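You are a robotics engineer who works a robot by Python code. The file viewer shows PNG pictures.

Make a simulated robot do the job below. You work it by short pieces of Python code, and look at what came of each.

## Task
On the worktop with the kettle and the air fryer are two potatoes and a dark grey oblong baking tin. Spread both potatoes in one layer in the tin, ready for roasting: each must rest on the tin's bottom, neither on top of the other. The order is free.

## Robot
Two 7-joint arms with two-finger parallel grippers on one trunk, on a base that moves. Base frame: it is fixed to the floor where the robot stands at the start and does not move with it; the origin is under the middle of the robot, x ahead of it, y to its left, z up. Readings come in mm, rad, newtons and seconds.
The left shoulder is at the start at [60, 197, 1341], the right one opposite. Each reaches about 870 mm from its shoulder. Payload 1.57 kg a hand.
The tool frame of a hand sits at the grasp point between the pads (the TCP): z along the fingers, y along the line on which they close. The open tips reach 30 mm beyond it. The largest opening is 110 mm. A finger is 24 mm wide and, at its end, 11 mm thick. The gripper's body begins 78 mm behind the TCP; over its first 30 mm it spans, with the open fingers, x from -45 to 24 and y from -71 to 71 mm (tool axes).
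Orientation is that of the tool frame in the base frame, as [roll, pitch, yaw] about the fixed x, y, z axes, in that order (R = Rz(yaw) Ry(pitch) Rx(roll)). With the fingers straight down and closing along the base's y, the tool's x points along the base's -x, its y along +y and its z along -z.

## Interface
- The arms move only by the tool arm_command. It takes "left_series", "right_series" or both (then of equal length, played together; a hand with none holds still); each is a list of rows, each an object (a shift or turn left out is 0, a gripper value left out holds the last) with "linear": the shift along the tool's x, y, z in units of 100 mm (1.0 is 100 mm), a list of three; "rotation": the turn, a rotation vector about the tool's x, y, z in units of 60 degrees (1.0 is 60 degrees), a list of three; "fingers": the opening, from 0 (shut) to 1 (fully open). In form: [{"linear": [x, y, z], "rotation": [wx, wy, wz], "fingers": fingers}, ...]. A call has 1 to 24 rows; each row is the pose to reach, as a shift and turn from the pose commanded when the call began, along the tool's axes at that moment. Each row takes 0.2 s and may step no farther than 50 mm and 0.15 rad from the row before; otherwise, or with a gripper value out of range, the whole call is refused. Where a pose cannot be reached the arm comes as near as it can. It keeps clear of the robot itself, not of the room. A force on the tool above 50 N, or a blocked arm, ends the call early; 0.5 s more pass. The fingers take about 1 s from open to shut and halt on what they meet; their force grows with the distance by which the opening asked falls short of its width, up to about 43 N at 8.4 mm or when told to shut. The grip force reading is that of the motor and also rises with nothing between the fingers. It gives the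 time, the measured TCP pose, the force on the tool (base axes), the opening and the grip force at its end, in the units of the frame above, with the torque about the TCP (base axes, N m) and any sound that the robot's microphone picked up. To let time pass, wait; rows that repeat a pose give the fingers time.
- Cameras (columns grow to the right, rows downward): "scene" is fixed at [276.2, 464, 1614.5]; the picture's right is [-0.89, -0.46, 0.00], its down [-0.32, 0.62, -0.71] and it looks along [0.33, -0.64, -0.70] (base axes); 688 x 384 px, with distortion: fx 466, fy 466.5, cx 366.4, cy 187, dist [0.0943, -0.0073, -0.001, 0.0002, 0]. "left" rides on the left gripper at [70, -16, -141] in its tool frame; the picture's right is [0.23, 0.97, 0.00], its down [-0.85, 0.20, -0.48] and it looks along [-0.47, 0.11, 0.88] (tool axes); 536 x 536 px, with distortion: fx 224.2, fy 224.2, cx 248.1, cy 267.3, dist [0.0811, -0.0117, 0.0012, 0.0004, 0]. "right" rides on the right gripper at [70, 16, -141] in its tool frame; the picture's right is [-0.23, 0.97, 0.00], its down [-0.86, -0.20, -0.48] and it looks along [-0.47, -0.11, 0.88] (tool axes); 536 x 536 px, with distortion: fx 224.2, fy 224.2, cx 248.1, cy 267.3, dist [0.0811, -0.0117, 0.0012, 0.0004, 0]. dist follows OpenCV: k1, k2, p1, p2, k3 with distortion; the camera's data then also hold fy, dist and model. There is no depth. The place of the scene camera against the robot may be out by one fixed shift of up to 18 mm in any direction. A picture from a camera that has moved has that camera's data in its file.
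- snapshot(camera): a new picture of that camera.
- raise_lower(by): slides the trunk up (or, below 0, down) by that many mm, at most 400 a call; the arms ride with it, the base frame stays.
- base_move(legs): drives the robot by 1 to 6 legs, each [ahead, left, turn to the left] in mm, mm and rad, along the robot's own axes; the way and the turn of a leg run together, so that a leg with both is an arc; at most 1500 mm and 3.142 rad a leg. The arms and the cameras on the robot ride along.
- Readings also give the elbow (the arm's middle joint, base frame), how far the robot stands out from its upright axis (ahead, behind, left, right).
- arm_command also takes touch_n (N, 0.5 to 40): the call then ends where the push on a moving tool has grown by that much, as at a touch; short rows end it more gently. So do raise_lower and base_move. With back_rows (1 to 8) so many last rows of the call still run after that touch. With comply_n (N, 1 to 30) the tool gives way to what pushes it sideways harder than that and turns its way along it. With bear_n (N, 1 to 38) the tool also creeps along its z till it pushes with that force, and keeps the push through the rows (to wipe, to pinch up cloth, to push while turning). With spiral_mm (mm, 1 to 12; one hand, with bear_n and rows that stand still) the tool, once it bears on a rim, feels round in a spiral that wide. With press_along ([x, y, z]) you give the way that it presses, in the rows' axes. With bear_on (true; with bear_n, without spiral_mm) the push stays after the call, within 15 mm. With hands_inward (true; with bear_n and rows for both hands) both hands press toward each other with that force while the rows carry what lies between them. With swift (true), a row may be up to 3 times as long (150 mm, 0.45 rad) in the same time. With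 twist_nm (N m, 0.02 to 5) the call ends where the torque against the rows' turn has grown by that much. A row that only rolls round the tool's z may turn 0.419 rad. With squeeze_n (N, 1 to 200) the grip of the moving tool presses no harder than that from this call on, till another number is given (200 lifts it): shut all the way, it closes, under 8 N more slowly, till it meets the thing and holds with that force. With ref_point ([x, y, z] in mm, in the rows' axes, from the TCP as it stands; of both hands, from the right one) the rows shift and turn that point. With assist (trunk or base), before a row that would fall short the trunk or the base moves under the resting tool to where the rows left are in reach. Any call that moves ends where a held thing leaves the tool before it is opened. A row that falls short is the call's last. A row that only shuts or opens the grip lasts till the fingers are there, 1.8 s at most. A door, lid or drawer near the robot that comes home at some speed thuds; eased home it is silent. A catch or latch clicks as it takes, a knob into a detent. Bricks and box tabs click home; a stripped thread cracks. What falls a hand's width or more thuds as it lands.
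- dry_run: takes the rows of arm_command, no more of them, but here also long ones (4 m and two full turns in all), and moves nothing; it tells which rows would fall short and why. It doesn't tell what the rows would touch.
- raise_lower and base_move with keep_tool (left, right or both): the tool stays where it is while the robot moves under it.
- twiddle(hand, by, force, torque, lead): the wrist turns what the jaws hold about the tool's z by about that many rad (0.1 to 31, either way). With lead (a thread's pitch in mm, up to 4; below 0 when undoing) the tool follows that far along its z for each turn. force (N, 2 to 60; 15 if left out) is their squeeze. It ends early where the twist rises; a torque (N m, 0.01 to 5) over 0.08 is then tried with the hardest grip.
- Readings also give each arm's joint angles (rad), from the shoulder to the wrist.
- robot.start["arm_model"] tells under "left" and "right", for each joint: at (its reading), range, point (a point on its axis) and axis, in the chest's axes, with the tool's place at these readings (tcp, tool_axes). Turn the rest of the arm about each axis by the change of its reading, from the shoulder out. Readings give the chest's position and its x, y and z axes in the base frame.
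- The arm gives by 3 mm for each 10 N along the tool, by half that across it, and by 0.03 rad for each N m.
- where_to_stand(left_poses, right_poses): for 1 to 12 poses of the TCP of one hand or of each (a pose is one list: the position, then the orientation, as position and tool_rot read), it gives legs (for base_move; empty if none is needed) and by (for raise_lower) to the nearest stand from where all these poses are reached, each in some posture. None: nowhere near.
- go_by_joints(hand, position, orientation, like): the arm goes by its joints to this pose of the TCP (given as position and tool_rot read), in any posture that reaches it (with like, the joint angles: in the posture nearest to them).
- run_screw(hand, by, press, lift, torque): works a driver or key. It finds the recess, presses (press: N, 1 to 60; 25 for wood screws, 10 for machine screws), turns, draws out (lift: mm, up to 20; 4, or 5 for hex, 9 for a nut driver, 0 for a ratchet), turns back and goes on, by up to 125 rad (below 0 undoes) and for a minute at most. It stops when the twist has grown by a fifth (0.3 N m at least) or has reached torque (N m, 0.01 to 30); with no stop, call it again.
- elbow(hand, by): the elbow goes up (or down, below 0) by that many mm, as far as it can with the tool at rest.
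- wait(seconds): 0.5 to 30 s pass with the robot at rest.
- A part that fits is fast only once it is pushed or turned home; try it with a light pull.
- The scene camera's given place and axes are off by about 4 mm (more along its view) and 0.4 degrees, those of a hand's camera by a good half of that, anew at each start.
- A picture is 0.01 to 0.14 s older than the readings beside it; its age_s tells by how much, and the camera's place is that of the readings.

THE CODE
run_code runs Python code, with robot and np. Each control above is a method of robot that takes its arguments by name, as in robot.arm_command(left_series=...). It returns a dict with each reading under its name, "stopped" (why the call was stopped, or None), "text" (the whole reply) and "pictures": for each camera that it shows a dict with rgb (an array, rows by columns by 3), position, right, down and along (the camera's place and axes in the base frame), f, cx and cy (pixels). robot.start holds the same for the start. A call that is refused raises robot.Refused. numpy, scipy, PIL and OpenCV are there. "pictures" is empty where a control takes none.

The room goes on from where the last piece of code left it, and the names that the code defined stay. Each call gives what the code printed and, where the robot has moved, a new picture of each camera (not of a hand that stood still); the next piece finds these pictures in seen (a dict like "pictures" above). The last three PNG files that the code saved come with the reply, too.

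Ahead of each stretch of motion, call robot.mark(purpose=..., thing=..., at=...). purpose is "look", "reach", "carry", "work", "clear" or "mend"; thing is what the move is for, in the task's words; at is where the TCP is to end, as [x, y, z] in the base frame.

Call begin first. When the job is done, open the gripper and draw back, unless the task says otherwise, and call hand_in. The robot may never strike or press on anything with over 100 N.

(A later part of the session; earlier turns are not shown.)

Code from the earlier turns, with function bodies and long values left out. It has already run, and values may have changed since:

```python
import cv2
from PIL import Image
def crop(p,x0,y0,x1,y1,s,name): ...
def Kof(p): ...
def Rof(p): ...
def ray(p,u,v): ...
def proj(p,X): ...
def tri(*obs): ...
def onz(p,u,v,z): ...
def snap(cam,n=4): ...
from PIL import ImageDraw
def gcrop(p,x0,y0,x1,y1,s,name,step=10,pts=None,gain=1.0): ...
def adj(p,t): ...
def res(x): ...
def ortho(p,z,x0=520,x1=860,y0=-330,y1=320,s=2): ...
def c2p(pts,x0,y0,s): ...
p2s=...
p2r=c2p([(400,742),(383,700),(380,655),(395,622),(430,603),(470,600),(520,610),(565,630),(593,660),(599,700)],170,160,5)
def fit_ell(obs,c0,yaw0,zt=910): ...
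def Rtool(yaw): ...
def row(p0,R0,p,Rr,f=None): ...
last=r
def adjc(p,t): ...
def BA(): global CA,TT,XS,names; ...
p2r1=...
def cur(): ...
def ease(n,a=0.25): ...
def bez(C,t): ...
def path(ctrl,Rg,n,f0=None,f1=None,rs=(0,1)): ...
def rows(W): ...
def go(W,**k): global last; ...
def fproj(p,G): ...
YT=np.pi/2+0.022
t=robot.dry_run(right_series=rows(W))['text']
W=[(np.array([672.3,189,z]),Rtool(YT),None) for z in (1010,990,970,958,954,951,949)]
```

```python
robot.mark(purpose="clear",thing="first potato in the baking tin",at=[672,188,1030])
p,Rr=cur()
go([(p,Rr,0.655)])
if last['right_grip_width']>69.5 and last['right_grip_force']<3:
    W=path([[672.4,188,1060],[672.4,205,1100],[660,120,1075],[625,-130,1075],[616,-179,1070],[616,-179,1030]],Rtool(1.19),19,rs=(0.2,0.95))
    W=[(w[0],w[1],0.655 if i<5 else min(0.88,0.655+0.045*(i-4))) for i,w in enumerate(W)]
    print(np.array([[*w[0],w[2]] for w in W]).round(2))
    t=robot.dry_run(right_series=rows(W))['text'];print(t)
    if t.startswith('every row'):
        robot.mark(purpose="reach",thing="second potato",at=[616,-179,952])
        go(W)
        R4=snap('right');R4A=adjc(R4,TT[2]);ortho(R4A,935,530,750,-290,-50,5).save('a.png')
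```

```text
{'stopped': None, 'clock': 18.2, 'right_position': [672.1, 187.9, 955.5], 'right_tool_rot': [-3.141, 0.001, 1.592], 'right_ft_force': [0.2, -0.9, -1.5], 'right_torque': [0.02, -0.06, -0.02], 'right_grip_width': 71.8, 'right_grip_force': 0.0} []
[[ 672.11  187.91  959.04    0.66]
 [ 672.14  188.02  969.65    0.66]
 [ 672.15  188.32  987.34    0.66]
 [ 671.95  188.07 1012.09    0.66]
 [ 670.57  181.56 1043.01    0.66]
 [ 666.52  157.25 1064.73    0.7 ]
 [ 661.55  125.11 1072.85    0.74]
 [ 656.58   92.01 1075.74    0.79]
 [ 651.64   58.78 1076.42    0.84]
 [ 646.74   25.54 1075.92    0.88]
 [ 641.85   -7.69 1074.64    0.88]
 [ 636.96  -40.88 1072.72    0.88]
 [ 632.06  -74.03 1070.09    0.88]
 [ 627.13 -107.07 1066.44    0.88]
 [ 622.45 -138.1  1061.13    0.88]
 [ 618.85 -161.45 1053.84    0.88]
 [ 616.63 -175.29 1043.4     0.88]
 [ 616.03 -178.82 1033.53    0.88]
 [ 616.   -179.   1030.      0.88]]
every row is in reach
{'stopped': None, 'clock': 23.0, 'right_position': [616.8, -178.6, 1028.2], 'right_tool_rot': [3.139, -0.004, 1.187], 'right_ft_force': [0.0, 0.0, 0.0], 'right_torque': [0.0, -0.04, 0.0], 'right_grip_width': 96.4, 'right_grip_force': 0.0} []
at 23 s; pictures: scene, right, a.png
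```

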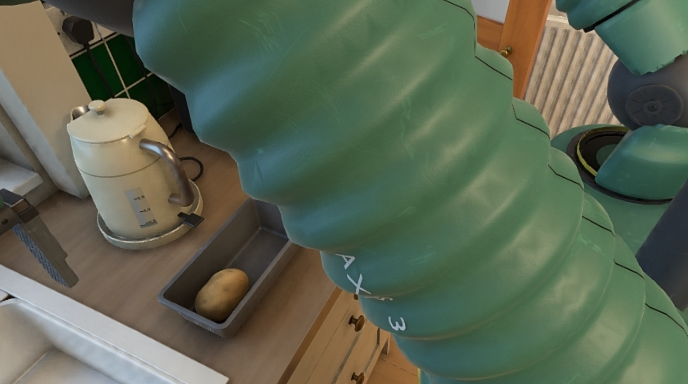

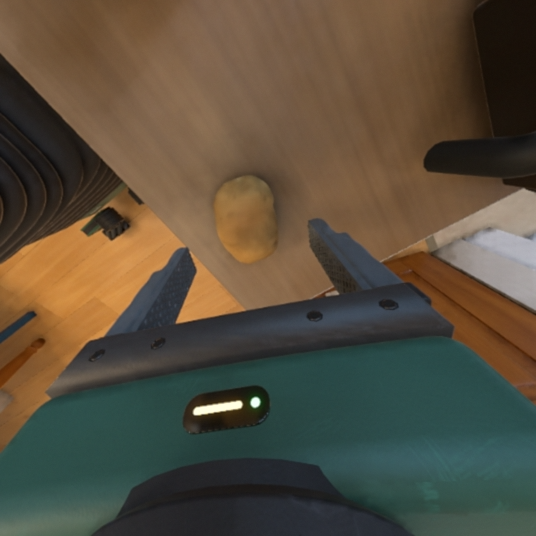

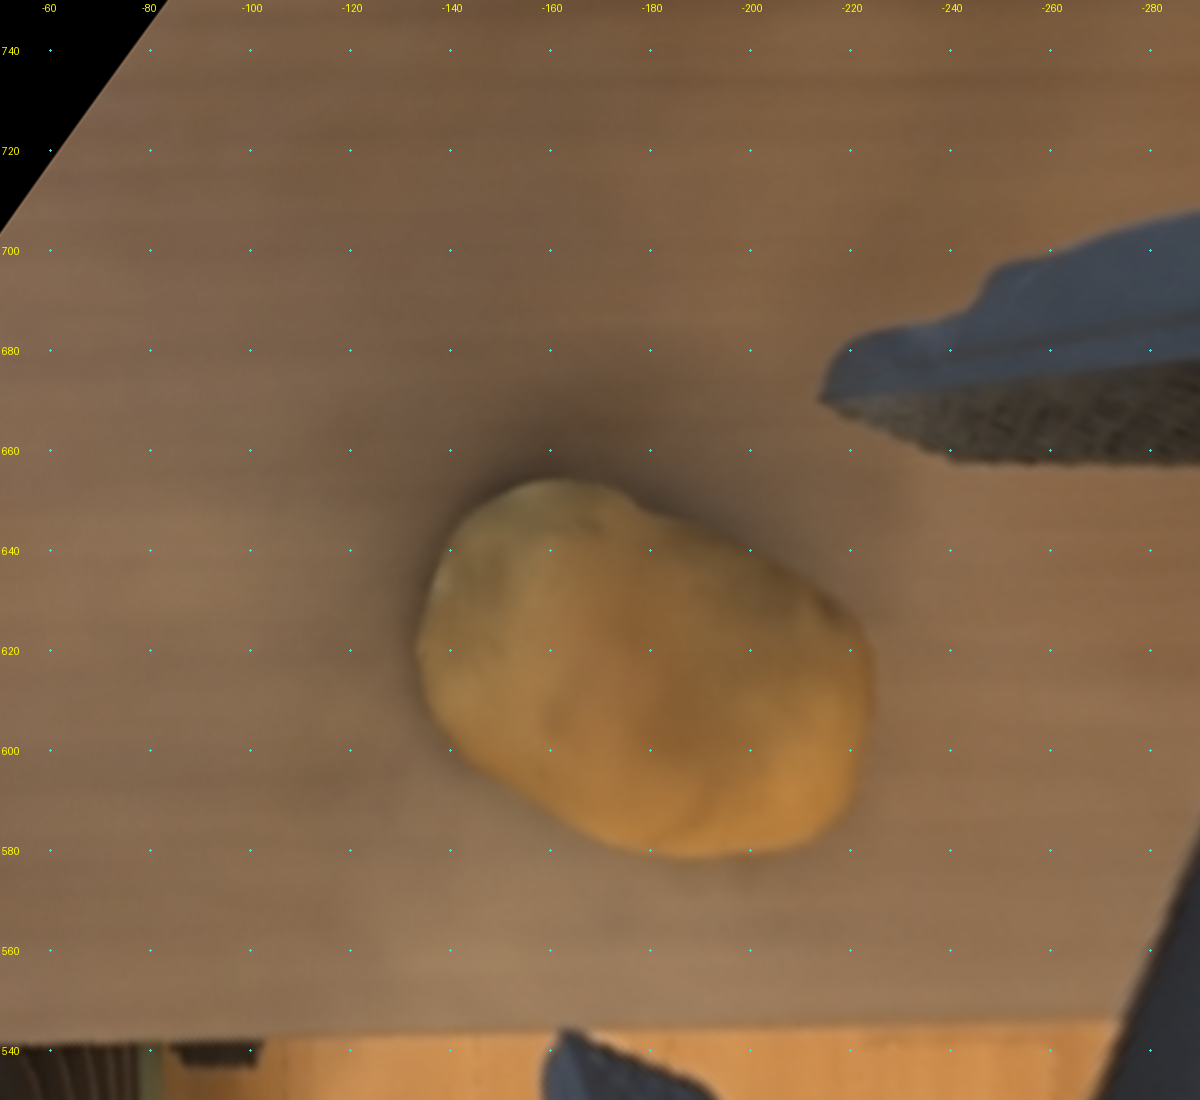

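```python
robot.mark(purpose="reach",thing="second potato",at=[615.5,-178.5,952])
W=path([[615.5,-178.5,952]],Rtool(1.12),6)
W.append((W[-1][0],W[-1][1],0.0))
go(W,squeeze_n=18)
L2=adjc(snap('left'),TT[1]);s2=adjc(snap('scene'),TT[0])
for q,n in((L2,'a.png'),(s2,'b.png')):
    q=dict(q);q['rgb']=np.clip(q['rgb']*1.5,0,255).astype('uint8');ortho(q,938,580,780,-20,290,4).save(n)
```

```text
{'stopped': None, 'clock': 26.7, 'right_position': [614.2, -177.9, 950.7], 'right_tool_rot': [-3.133, 0.002, 1.121], 'right_ft_force': [-1.2, -0.7, 0.8], 'right_torque': [0.0, 0.03, 0.02], 'right_grip_width': 62.3, 'right_grip_force': 16.0} []
at 27 s; pictures: scene, right, a.png, b.png
```

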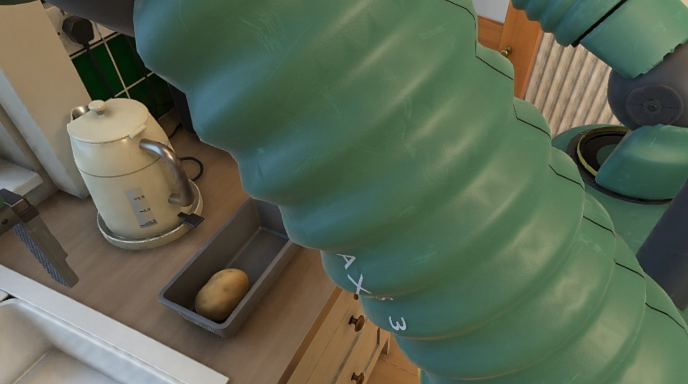

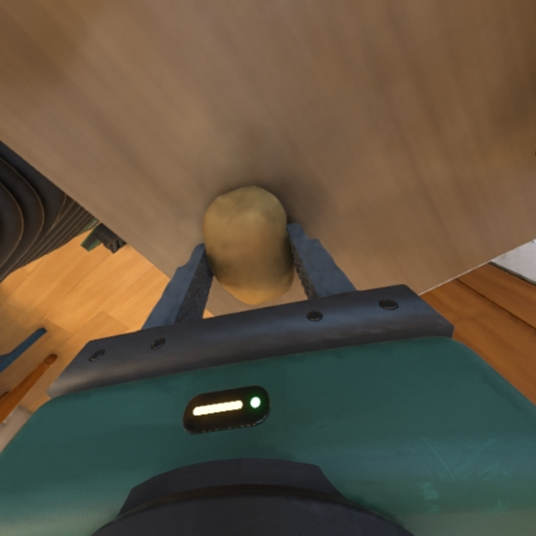

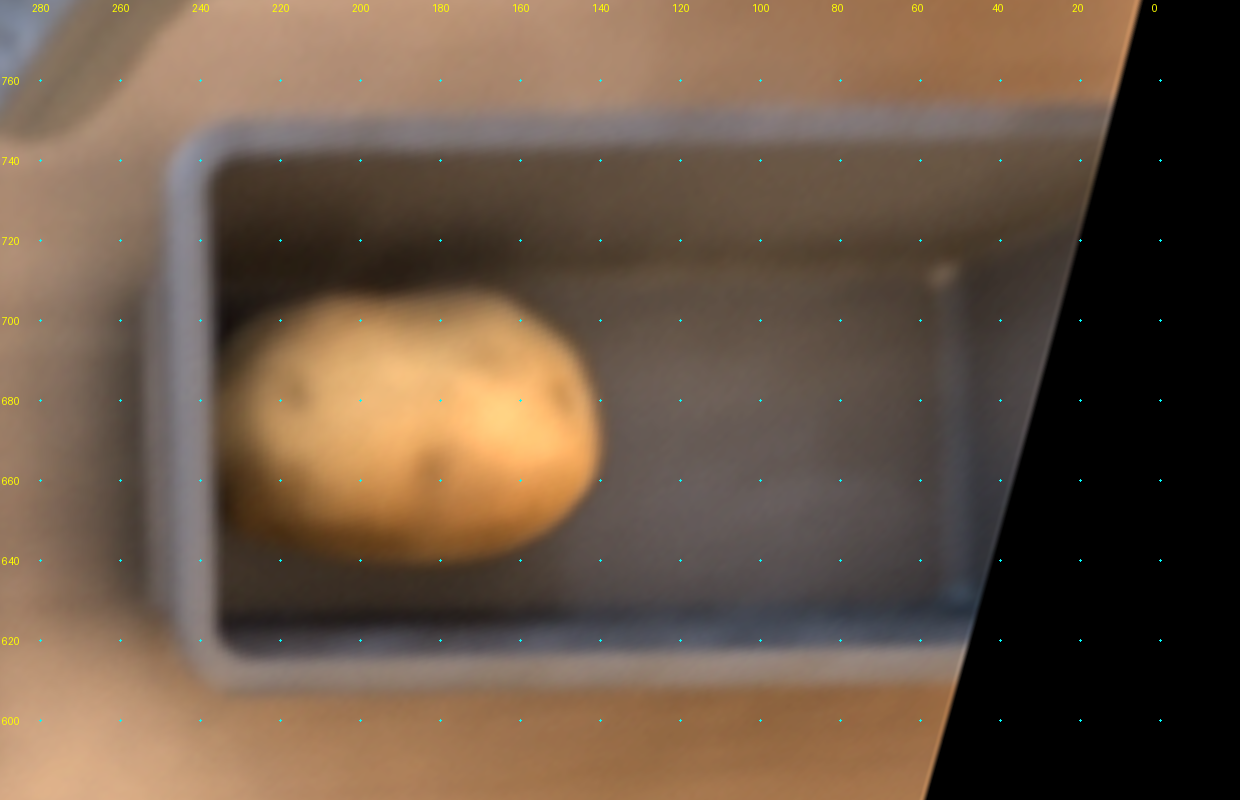

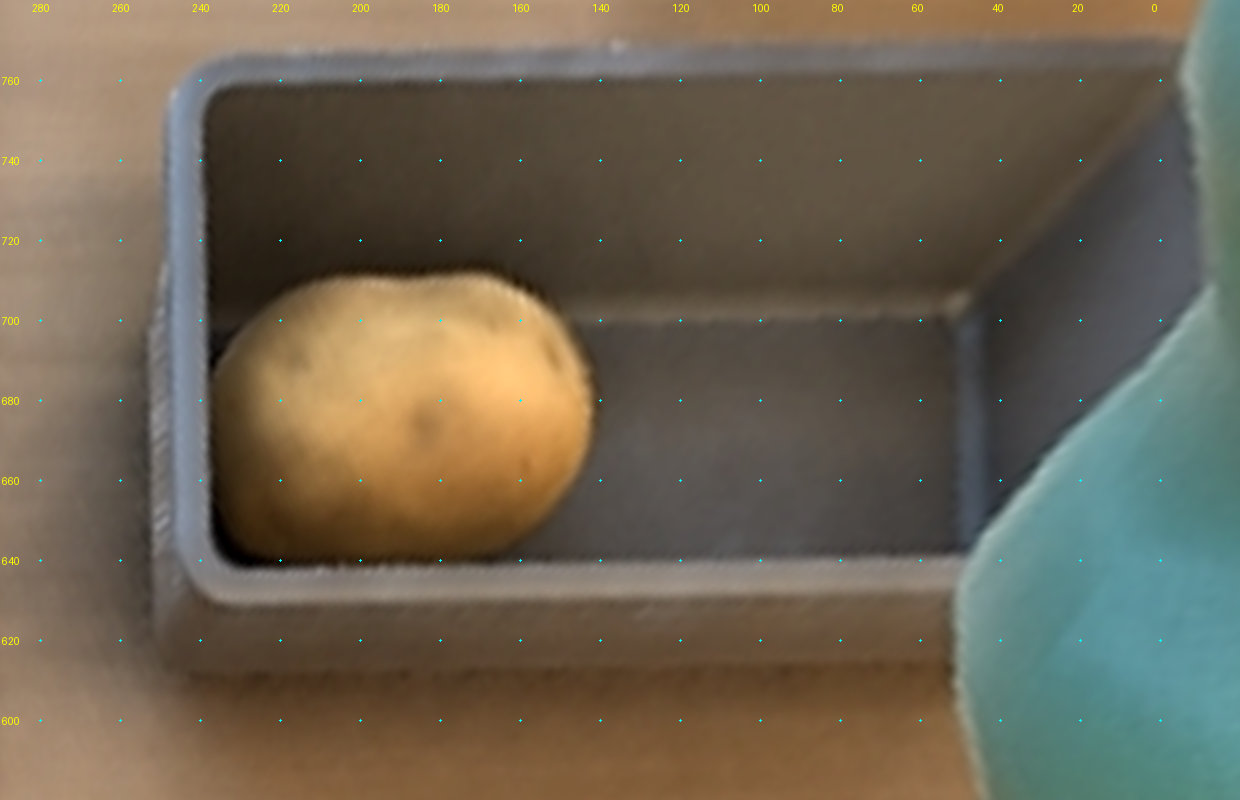

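```python
W=path([[614,-178,1010],[620,-165,1070],[655,-70,1075],[675,50,1072],[675,85,1062],[675,85,1030]],Rtool(YT),15,rs=(0.1,0.9))
print(np.array([w[0] for w in W]).round())
t=robot.dry_run(right_series=rows(W))['text'];print(t)
if t.startswith('every row'):
    robot.mark(purpose="carry",thing="second potato into the baking tin",at=[675,85,954])
    go(W)
    R5=snap('right');q=adjc(R5,TT[2]);q['rgb']=np.clip(q['rgb']*1.5,0,255).astype('uint8')
    ortho(q,980,580,780,-30,270,4).save('a.png')
```

```text
[[ 614. -178.  955.]
 [ 614. -177.  967.]
 [ 616. -174.  988.]
 [ 620. -163. 1014.]
 [ 626. -142. 1036.]
 [ 634. -115. 1050.]
 [ 642.  -87. 1058.]
 [ 650.  -57. 1063.]
 [ 657.  -27. 1066.]
 [ 663.    4. 1066.]
 [ 669.   34. 1063.]
 [ 673.   62. 1056.]
 [ 675.   80. 1045.]
 [ 675.   85. 1034.]
 [ 675.   85. 1030.]]
every row is in reach
{'stopped': 'stopped in row 8 (right hand): the held thing left the tool; the commanded pose is now the measured one', 'clock': 29.0, 'right_position': [643.9, -80.7, 1060.8], 'right_tool_rot': [-3.141, 0.003, 1.335], 'right_ft_force': [-0.3, -0.3, -0.3], 'right_torque': [0.03, 0.02, 0.0], 'right_grip_width': 42.3, 'right_grip_force': 0.1} []
at 29 s; pictures: scene, right, a.png
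```

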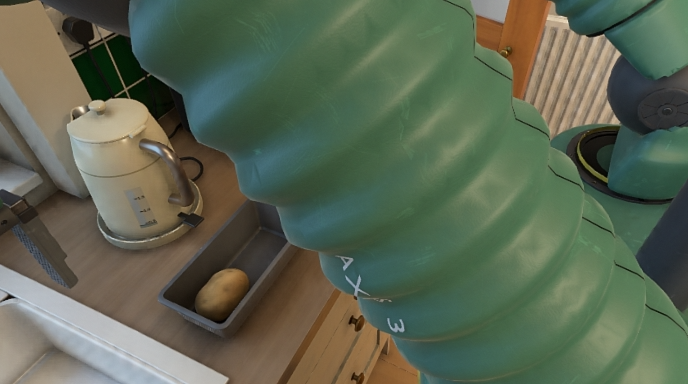

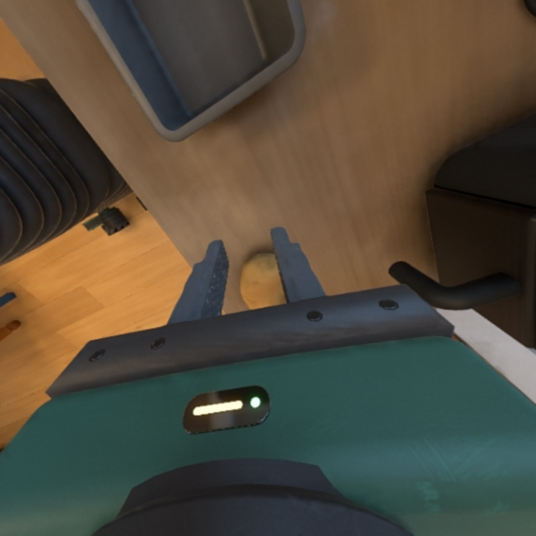

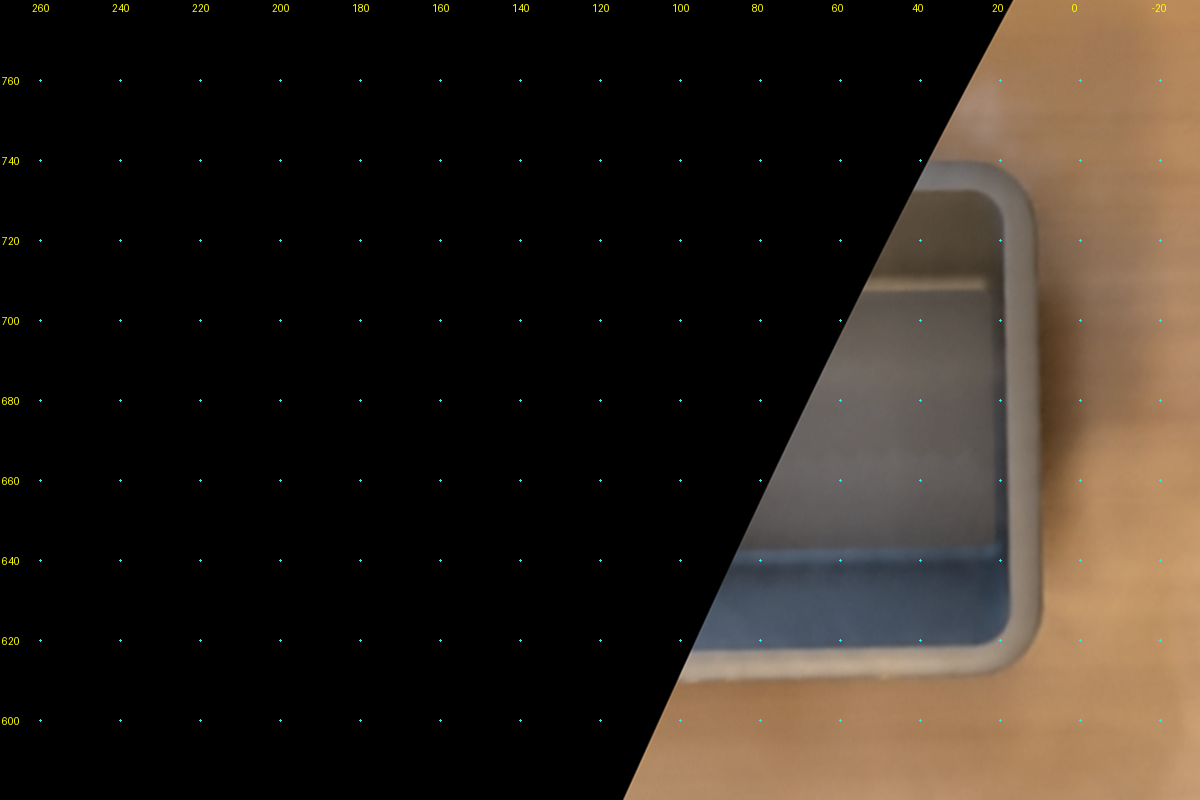

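```python
print(last['text'])
R5A=adjc(R5,TT[2]);ortho(R5A,932,530,780,-280,-40,5).save('a.png')
gcrop(R4,190,160,310,280,8,'b.png',gain=1.4)
print('handle tip',tri((R5A,392,270),(R4A,427,160),(CA[0],303,131)))
```

```text
clock: 29.0
left_position: [669.5, 415.1, 1222.8]
left_tool_rot: [3.14, -0.002, -3.14]
left_ft_force: [0.3, -0.6, 0.0]
left_torque: [-0.03, -0.02, -0.01]
left_grip_width: 109.8
left_grip_force: 0.1
left_joint angles: [0.042, 0.569, -0.129, 1.506, 0.079, 1.072, -0.187]
left_elbow: [379.6, 363.8, 1581.3]
right_position: [643.9, -80.7, 1060.8]
right_tool_rot: [-3.141, 0.003, 1.335]
right_ft_force: [-0.3, -0.3, -0.3]
right_torque: [0.03, 0.02, 0.0]
right_grip_width: 42.3
right_grip_force: 0.1
right_joint angles: [0.003, 0.791, -0.101, 1.724, 0.115, 0.63, 1.641]
right_elbow: [430.3, -50.3, 1534.3]
right joints allow a turn about the tool's z of: [1.92, -5.585]
trunk travel left (down, up): [-837.0, 153.0]
robot x, y, heading: [124.0, 153.6, 0.0]
stands out: [590.0, 308.0, 332.0, 285.0]
chest position: [129.9, 152.6, 1340.3]
chest axes: [[1.0, 0.0013, -0.0027], [-0.0013, 1.0, 0.0], [0.0027, 0.0, 1.0]]
stopped in row 8 (right hand): the held thing left the tool; the commanded pose is now the measured one
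handle tip (array([ 772.4, -215.9,  956. ]), [1.7, 2.2, 3.8])
at 29 s; pictures: a.png, b.png
```

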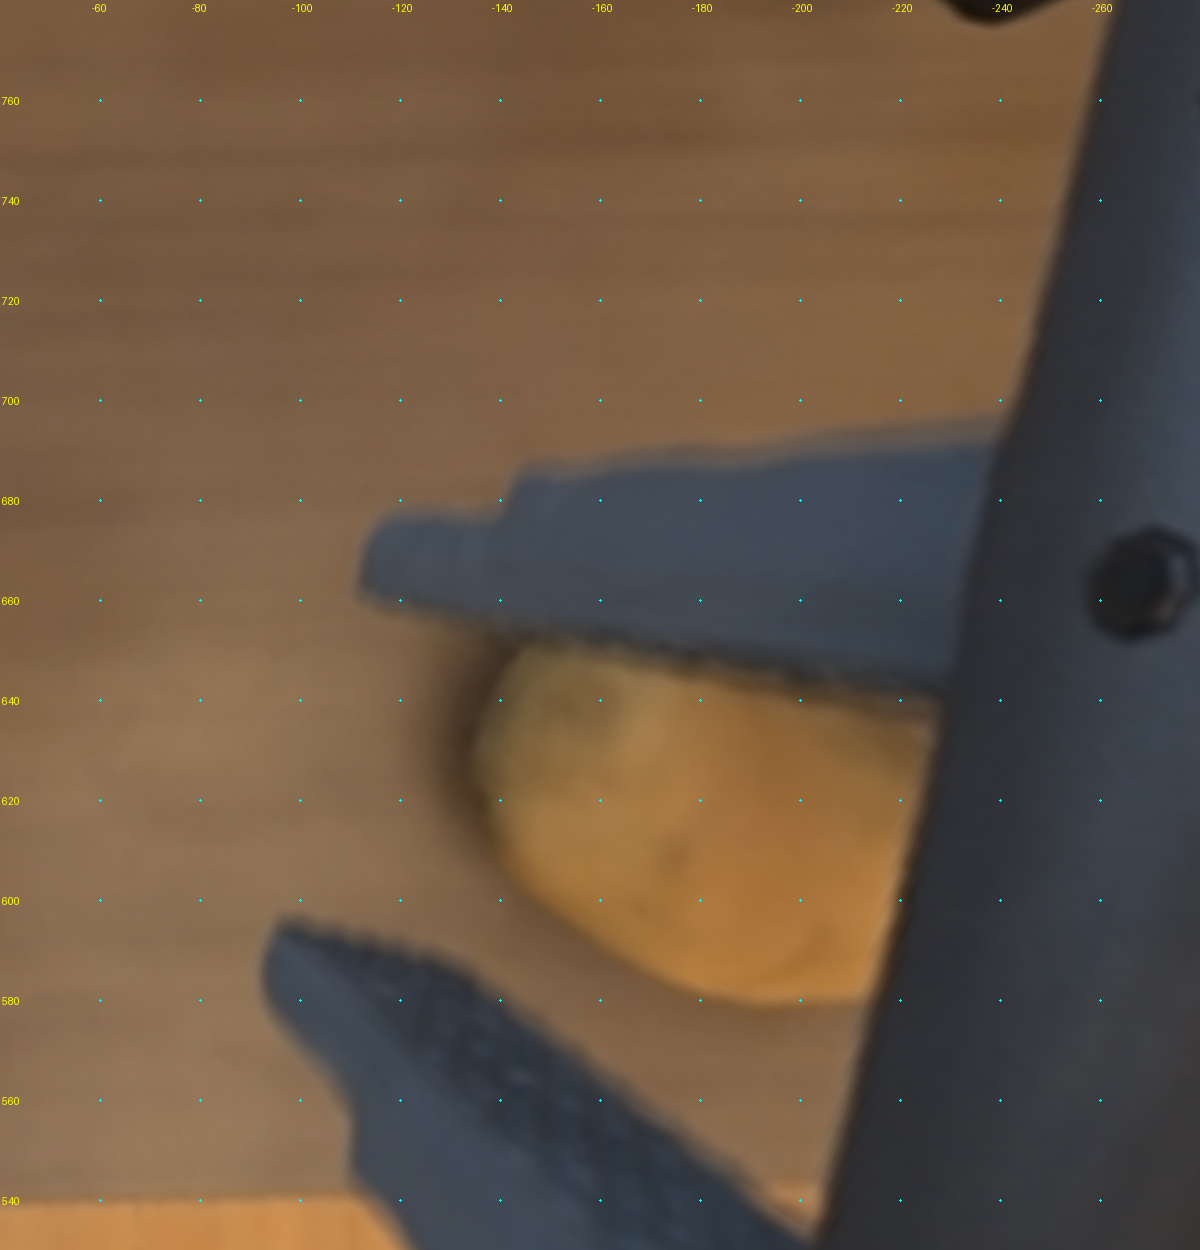

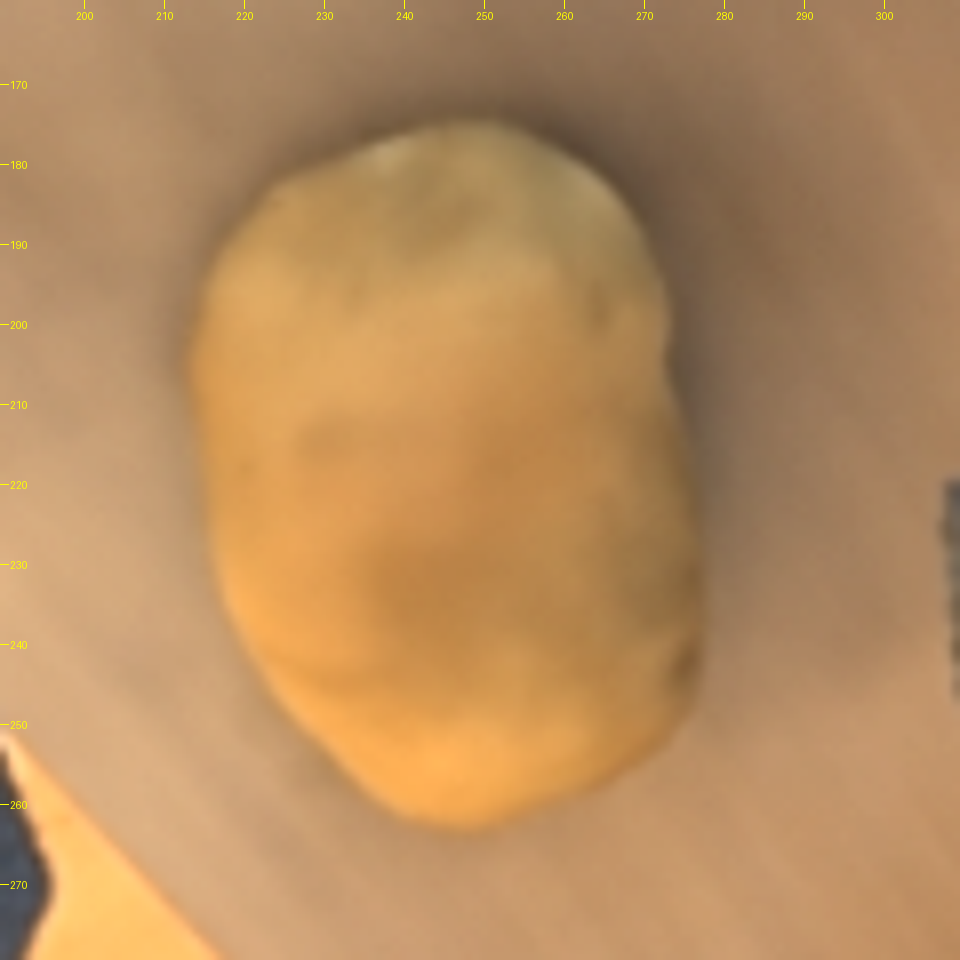

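```python
robot.mark(purpose="mend",thing="second potato",at=[616,-181,944])
W=path([[622,-165,1058],[616,-181,1015]],Rtool(1.12),8,0.385,0.88)
W=[(w[0],w[1],min(0.88,0.385+0.1*(i+1))) for i,w in enumerate(W)]
go(W)
R6=snap('right');R6A=adjc(R6,TT[2]);ortho(R6A,933,530,750,-290,-50,5).save('a.png')
```

```text
{'stopped': None, 'clock': 31.3, 'right_position': [615.1, -180.5, 1014.0], 'right_tool_rot': [-3.14, 0.003, 1.118], 'right_ft_force': [-0.2, -0.1, 0.2], 'right_torque': [0.01, 0.0, 0.02], 'right_grip_width': 96.9, 'right_grip_force': 0.0} []
at 31 s; pictures: scene, right, a.png
```

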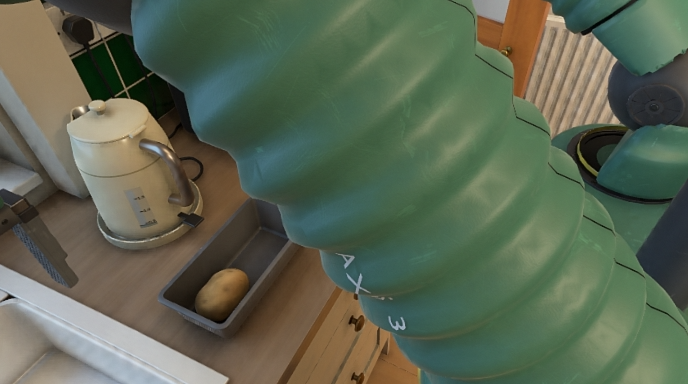

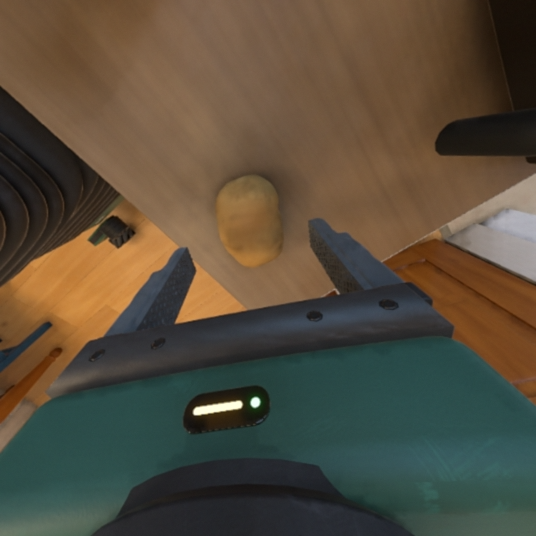

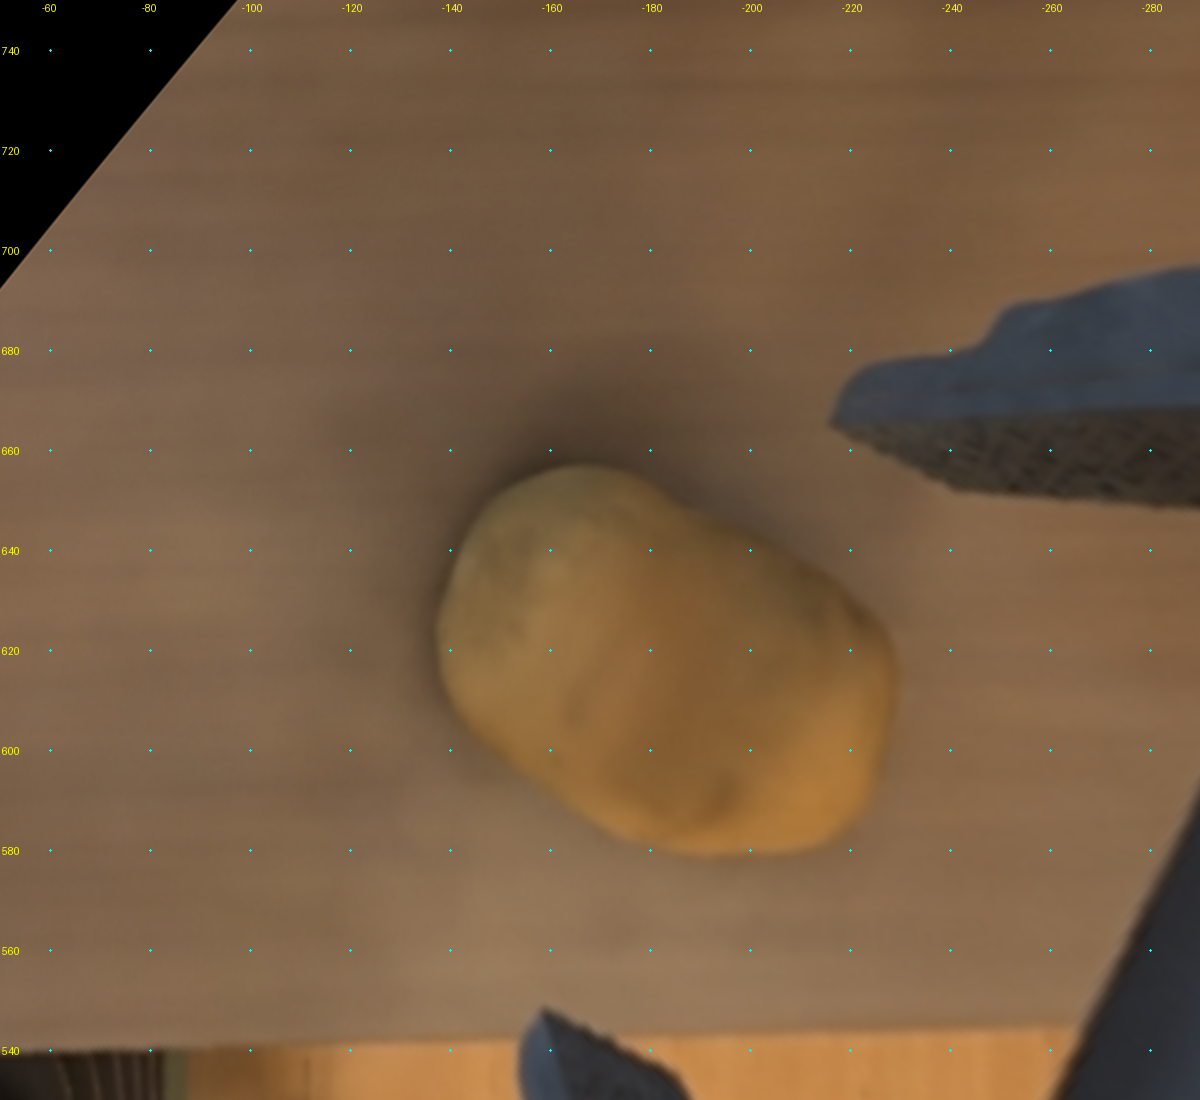

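```python
def o2p(pts,p,x1=750,y1=-50,s=5,z=935): return [tuple(proj(p,[x1-b/s,y1-a/s,z])[0]) for a,b in pts]
p2r4=o2p([(416,650),(430,580),(460,520),(510,488),(560,477),(610,486),(645,510),(710,533),(790,570),(850,608),(875,665),(868,730),(850,805),(805,845),(740,854),(680,857),(610,843),(530,797),(470,763),(430,715)],R4A)
ax=np.array([np.cos(1.1),np.sin(1.1),0]);uu=np.array([ax[1],-ax[0],0]);c0=np.array([616,-178.5,934])
im=Image.new('RGB',(1000,800),'white');d=ImageDraw.Draw(im)
f=lambda u,z:(500+u*10,700-(z-910)*10)
d.line([f(-50,910),f(50,910)],fill='black');d.line([f(-50,922),f(50,922)],fill='gray')
for p,pts,col in((CA[0],p2s,'red'),(CA[2],p2r,'blue'),(CA[4],p2r1,'green'),(R4A,p2r4,'orange')):
    for uv in pts:
        o,dd=ray(p,*uv);t=(c0-o)@dd;X=o+t*dd
        if abs((X-c0)@ax)<17:
            A,B=X-60*dd,X+60*dd;d.line([f((A-c0)@uu,A[2]),f((B-c0)@uu,B[2])],fill=col)
im.save('a.png')
# worktop height from the texture seen in two hand views
def og(p,z): 
    xs=np.arange(690,760,.5);ys=np.arange(-150,-100,.5);G=np.stack([*np.meshgrid(xs,ys,indexing='ij'),np.full((len(xs),len(ys)),z)],-1)
    u,v=fproj(p,G.reshape(-1,3));g=cv2.remap(p['rgb'].mean(2).astype('f'),u.reshape(G.shape[:2]).astype('f'),v.reshape(G.shape[:2]).astype('f'),cv2.INTER_LINEAR);return g
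for z in(906,910,914):
    print(z,'edge x: R',onz(CA[2],250,256.7,z),onz(CA[2],380,226.5,z),' scene',onz(CA[0],332,283.5+5.5,z),' cor',onz(CA[0],418.7,150,z))
```

```text
906 edge x: R [ 535.8 -195.5  906. ] [529.9  45.  906. ]  scene [529.4  87.4 906. ]  cor [ 538.3 -328.9  906. ]
910 edge x: R [ 533.9 -195.1  910. ] [528.  43. 910.]  scene [528.   89.6 910. ]  cor [ 536.8 -324.3  910. ]
914 edge x: R [ 532.  -194.7  914. ] [526.2  41.  914. ]  scene [526.5  91.7 914. ]  cor [ 535.3 -319.7  914. ]
at 31 s; pictures: a.png
```

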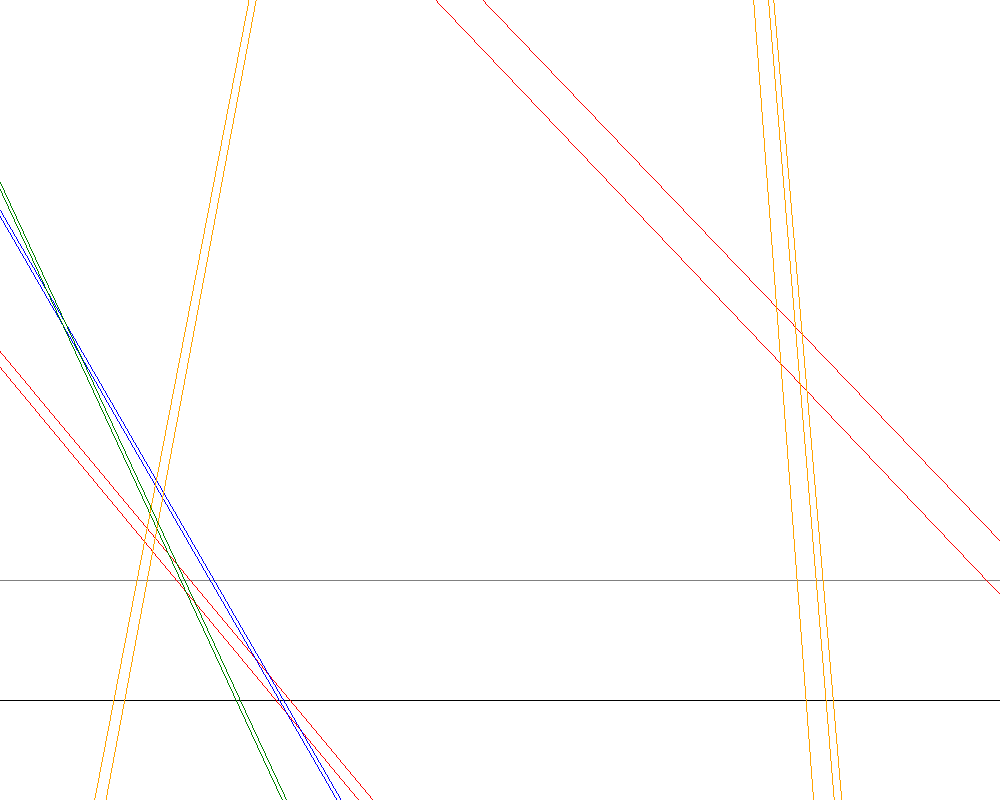

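```python
robot.mark(purpose="mend",thing="second potato",at=[617,-183,944])
W=path([[617.5,-183,980],[617.5,-183,944.5]],Rtool(1.04),6)
W.append((W[-1][0],W[-1][1],0.0))
go(W,squeeze_n=36)
R7=snap('right');gcrop(R7,150,150,360,340,5,'a.png',gain=1.5)
```

```text
{'stopped': None, 'clock': 34.5, 'right_position': [617.6, -183.1, 944.9], 'right_tool_rot': [-3.139, -0.004, 1.043], 'right_ft_force': [1.2, -0.6, 1.3], 'right_torque': [-0.03, 0.01, 0.0], 'right_grip_width': 62.1, 'right_grip_force': 33.6} []
at 34 s; pictures: scene, right, a.png
```

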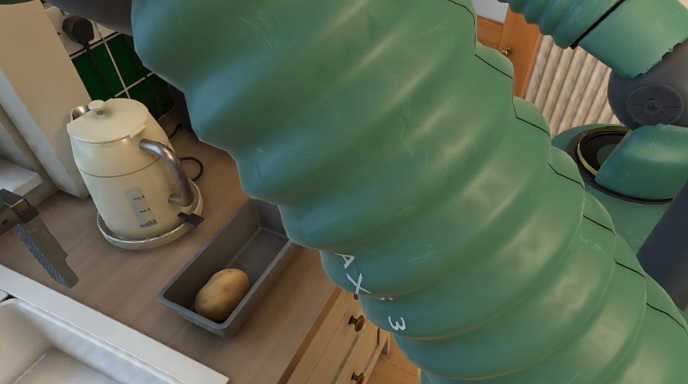

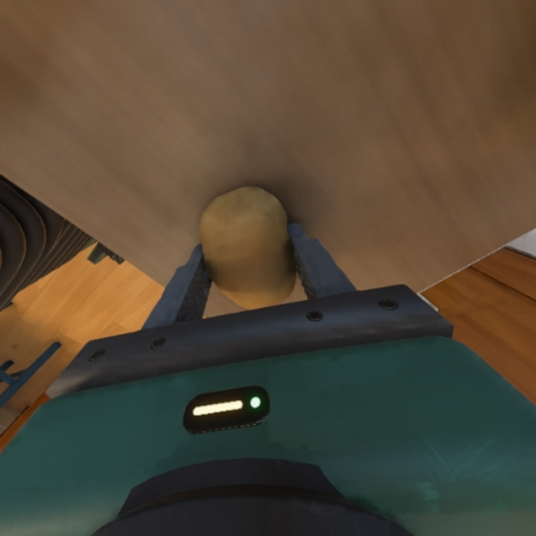

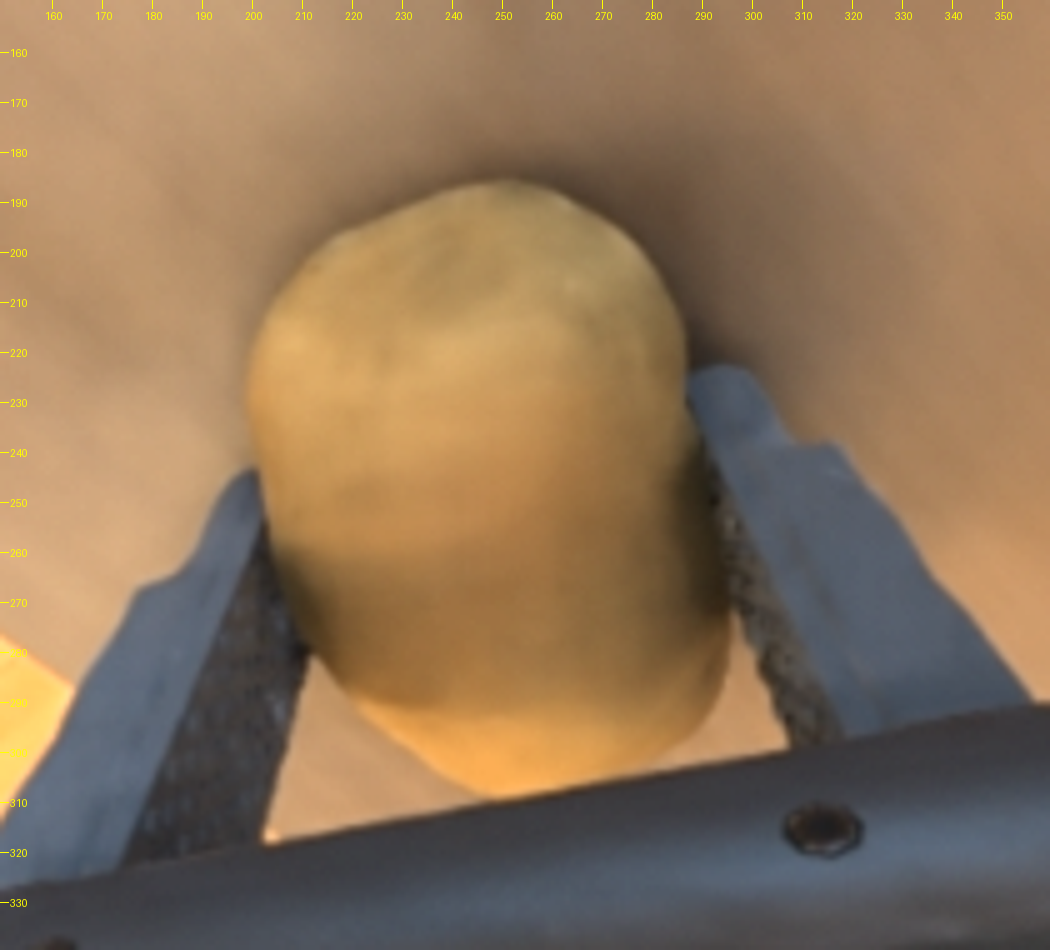

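```python
robot.mark(purpose="carry",thing="second potato into the baking tin",at=[675,85,948])
go(path([[617.6,-182,972]],Rtool(1.043),5))
R8=snap('right');gcrop(R8,150,150,360,340,5,'a.png',gain=1.5)
```

```text
{'stopped': None, 'clock': 35.7, 'right_position': [618.4, -180.9, 972.6], 'right_tool_rot': [3.137, 0.002, 1.044], 'right_ft_force': [0.1, -0.1, -1.4], 'right_torque': [0.01, -0.01, 0.0], 'right_grip_width': 62.1, 'right_grip_force': 33.6} []
at 36 s; pictures: scene, right, a.png
```

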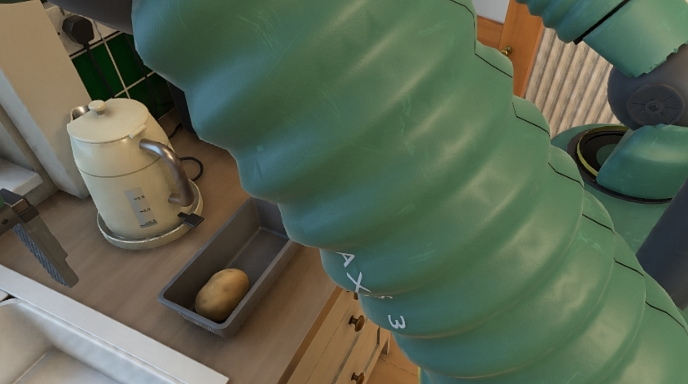

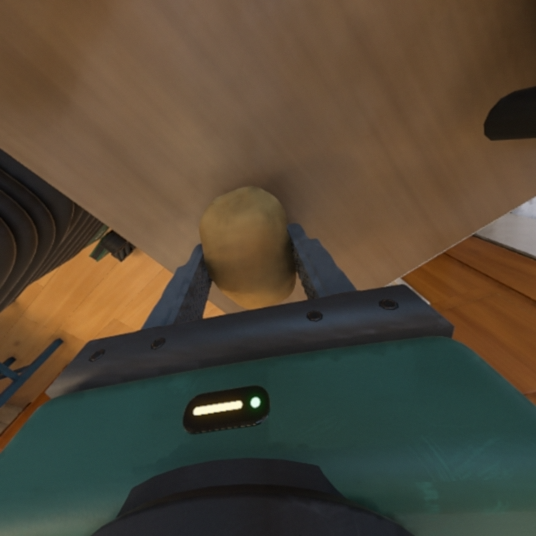

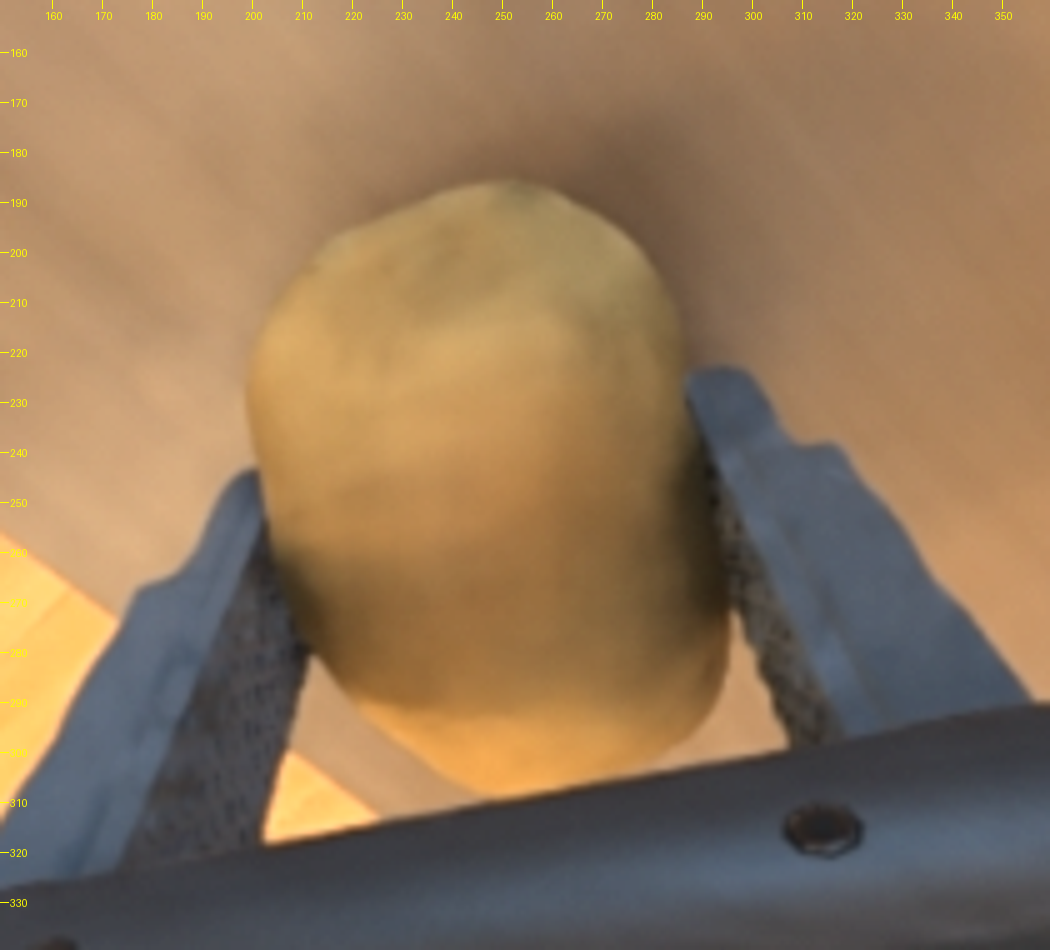

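```python
W=path([[622,-170,1040],[655,-80,1062],[675,50,1060],[675,85,1052],[675,85,1022]],Rtool(YT),15,rs=(0.0,0.9))
print(np.array([w[0] for w in W]).round())
robot.mark(purpose="carry",thing="second potato into the baking tin",at=[675,85,948])
go(W)
R9=snap('right');q=adjc(R9,TT[2]);q['rgb']=np.clip(q['rgb']*1.5,0,255).astype('uint8')
ortho(q,980,580,780,-30,270,4).save('a.png')
ortho(q,last['right_position'][2]-10,580,780,-30,270,4).save('b.png')
ortho(q,938,580,780,-30,270,4).save('c.png')
```

```text
[[ 619. -180.  976.]
 [ 620. -177.  987.]
 [ 623. -167. 1003.]
 [ 629. -148. 1020.]
 [ 636. -124. 1032.]
 [ 643.  -98. 1041.]
 [ 649.  -71. 1047.]
 [ 655.  -44. 1051.]
 [ 660.  -17. 1053.]
 [ 666.   11. 1053.]
 [ 670.   39. 1051.]
 [ 673.   64. 1045.]
 [ 675.   80. 1036.]
 [ 675.   85. 1026.]
 [ 675.   85. 1022.]]
{'stopped': None, 'clock': 39.8, 'right_position': [675.7, 83.0, 1021.5], 'right_tool_rot': [3.137, 0.002, 1.594], 'right_ft_force': [-0.3, 0.4, -1.6], 'right_torque': [-0.01, 0.04, -0.01], 'right_grip_width': 62.1, 'right_grip_force': 33.3} []
at 40 s; pictures: scene, right, a.png, b.png, c.png
```

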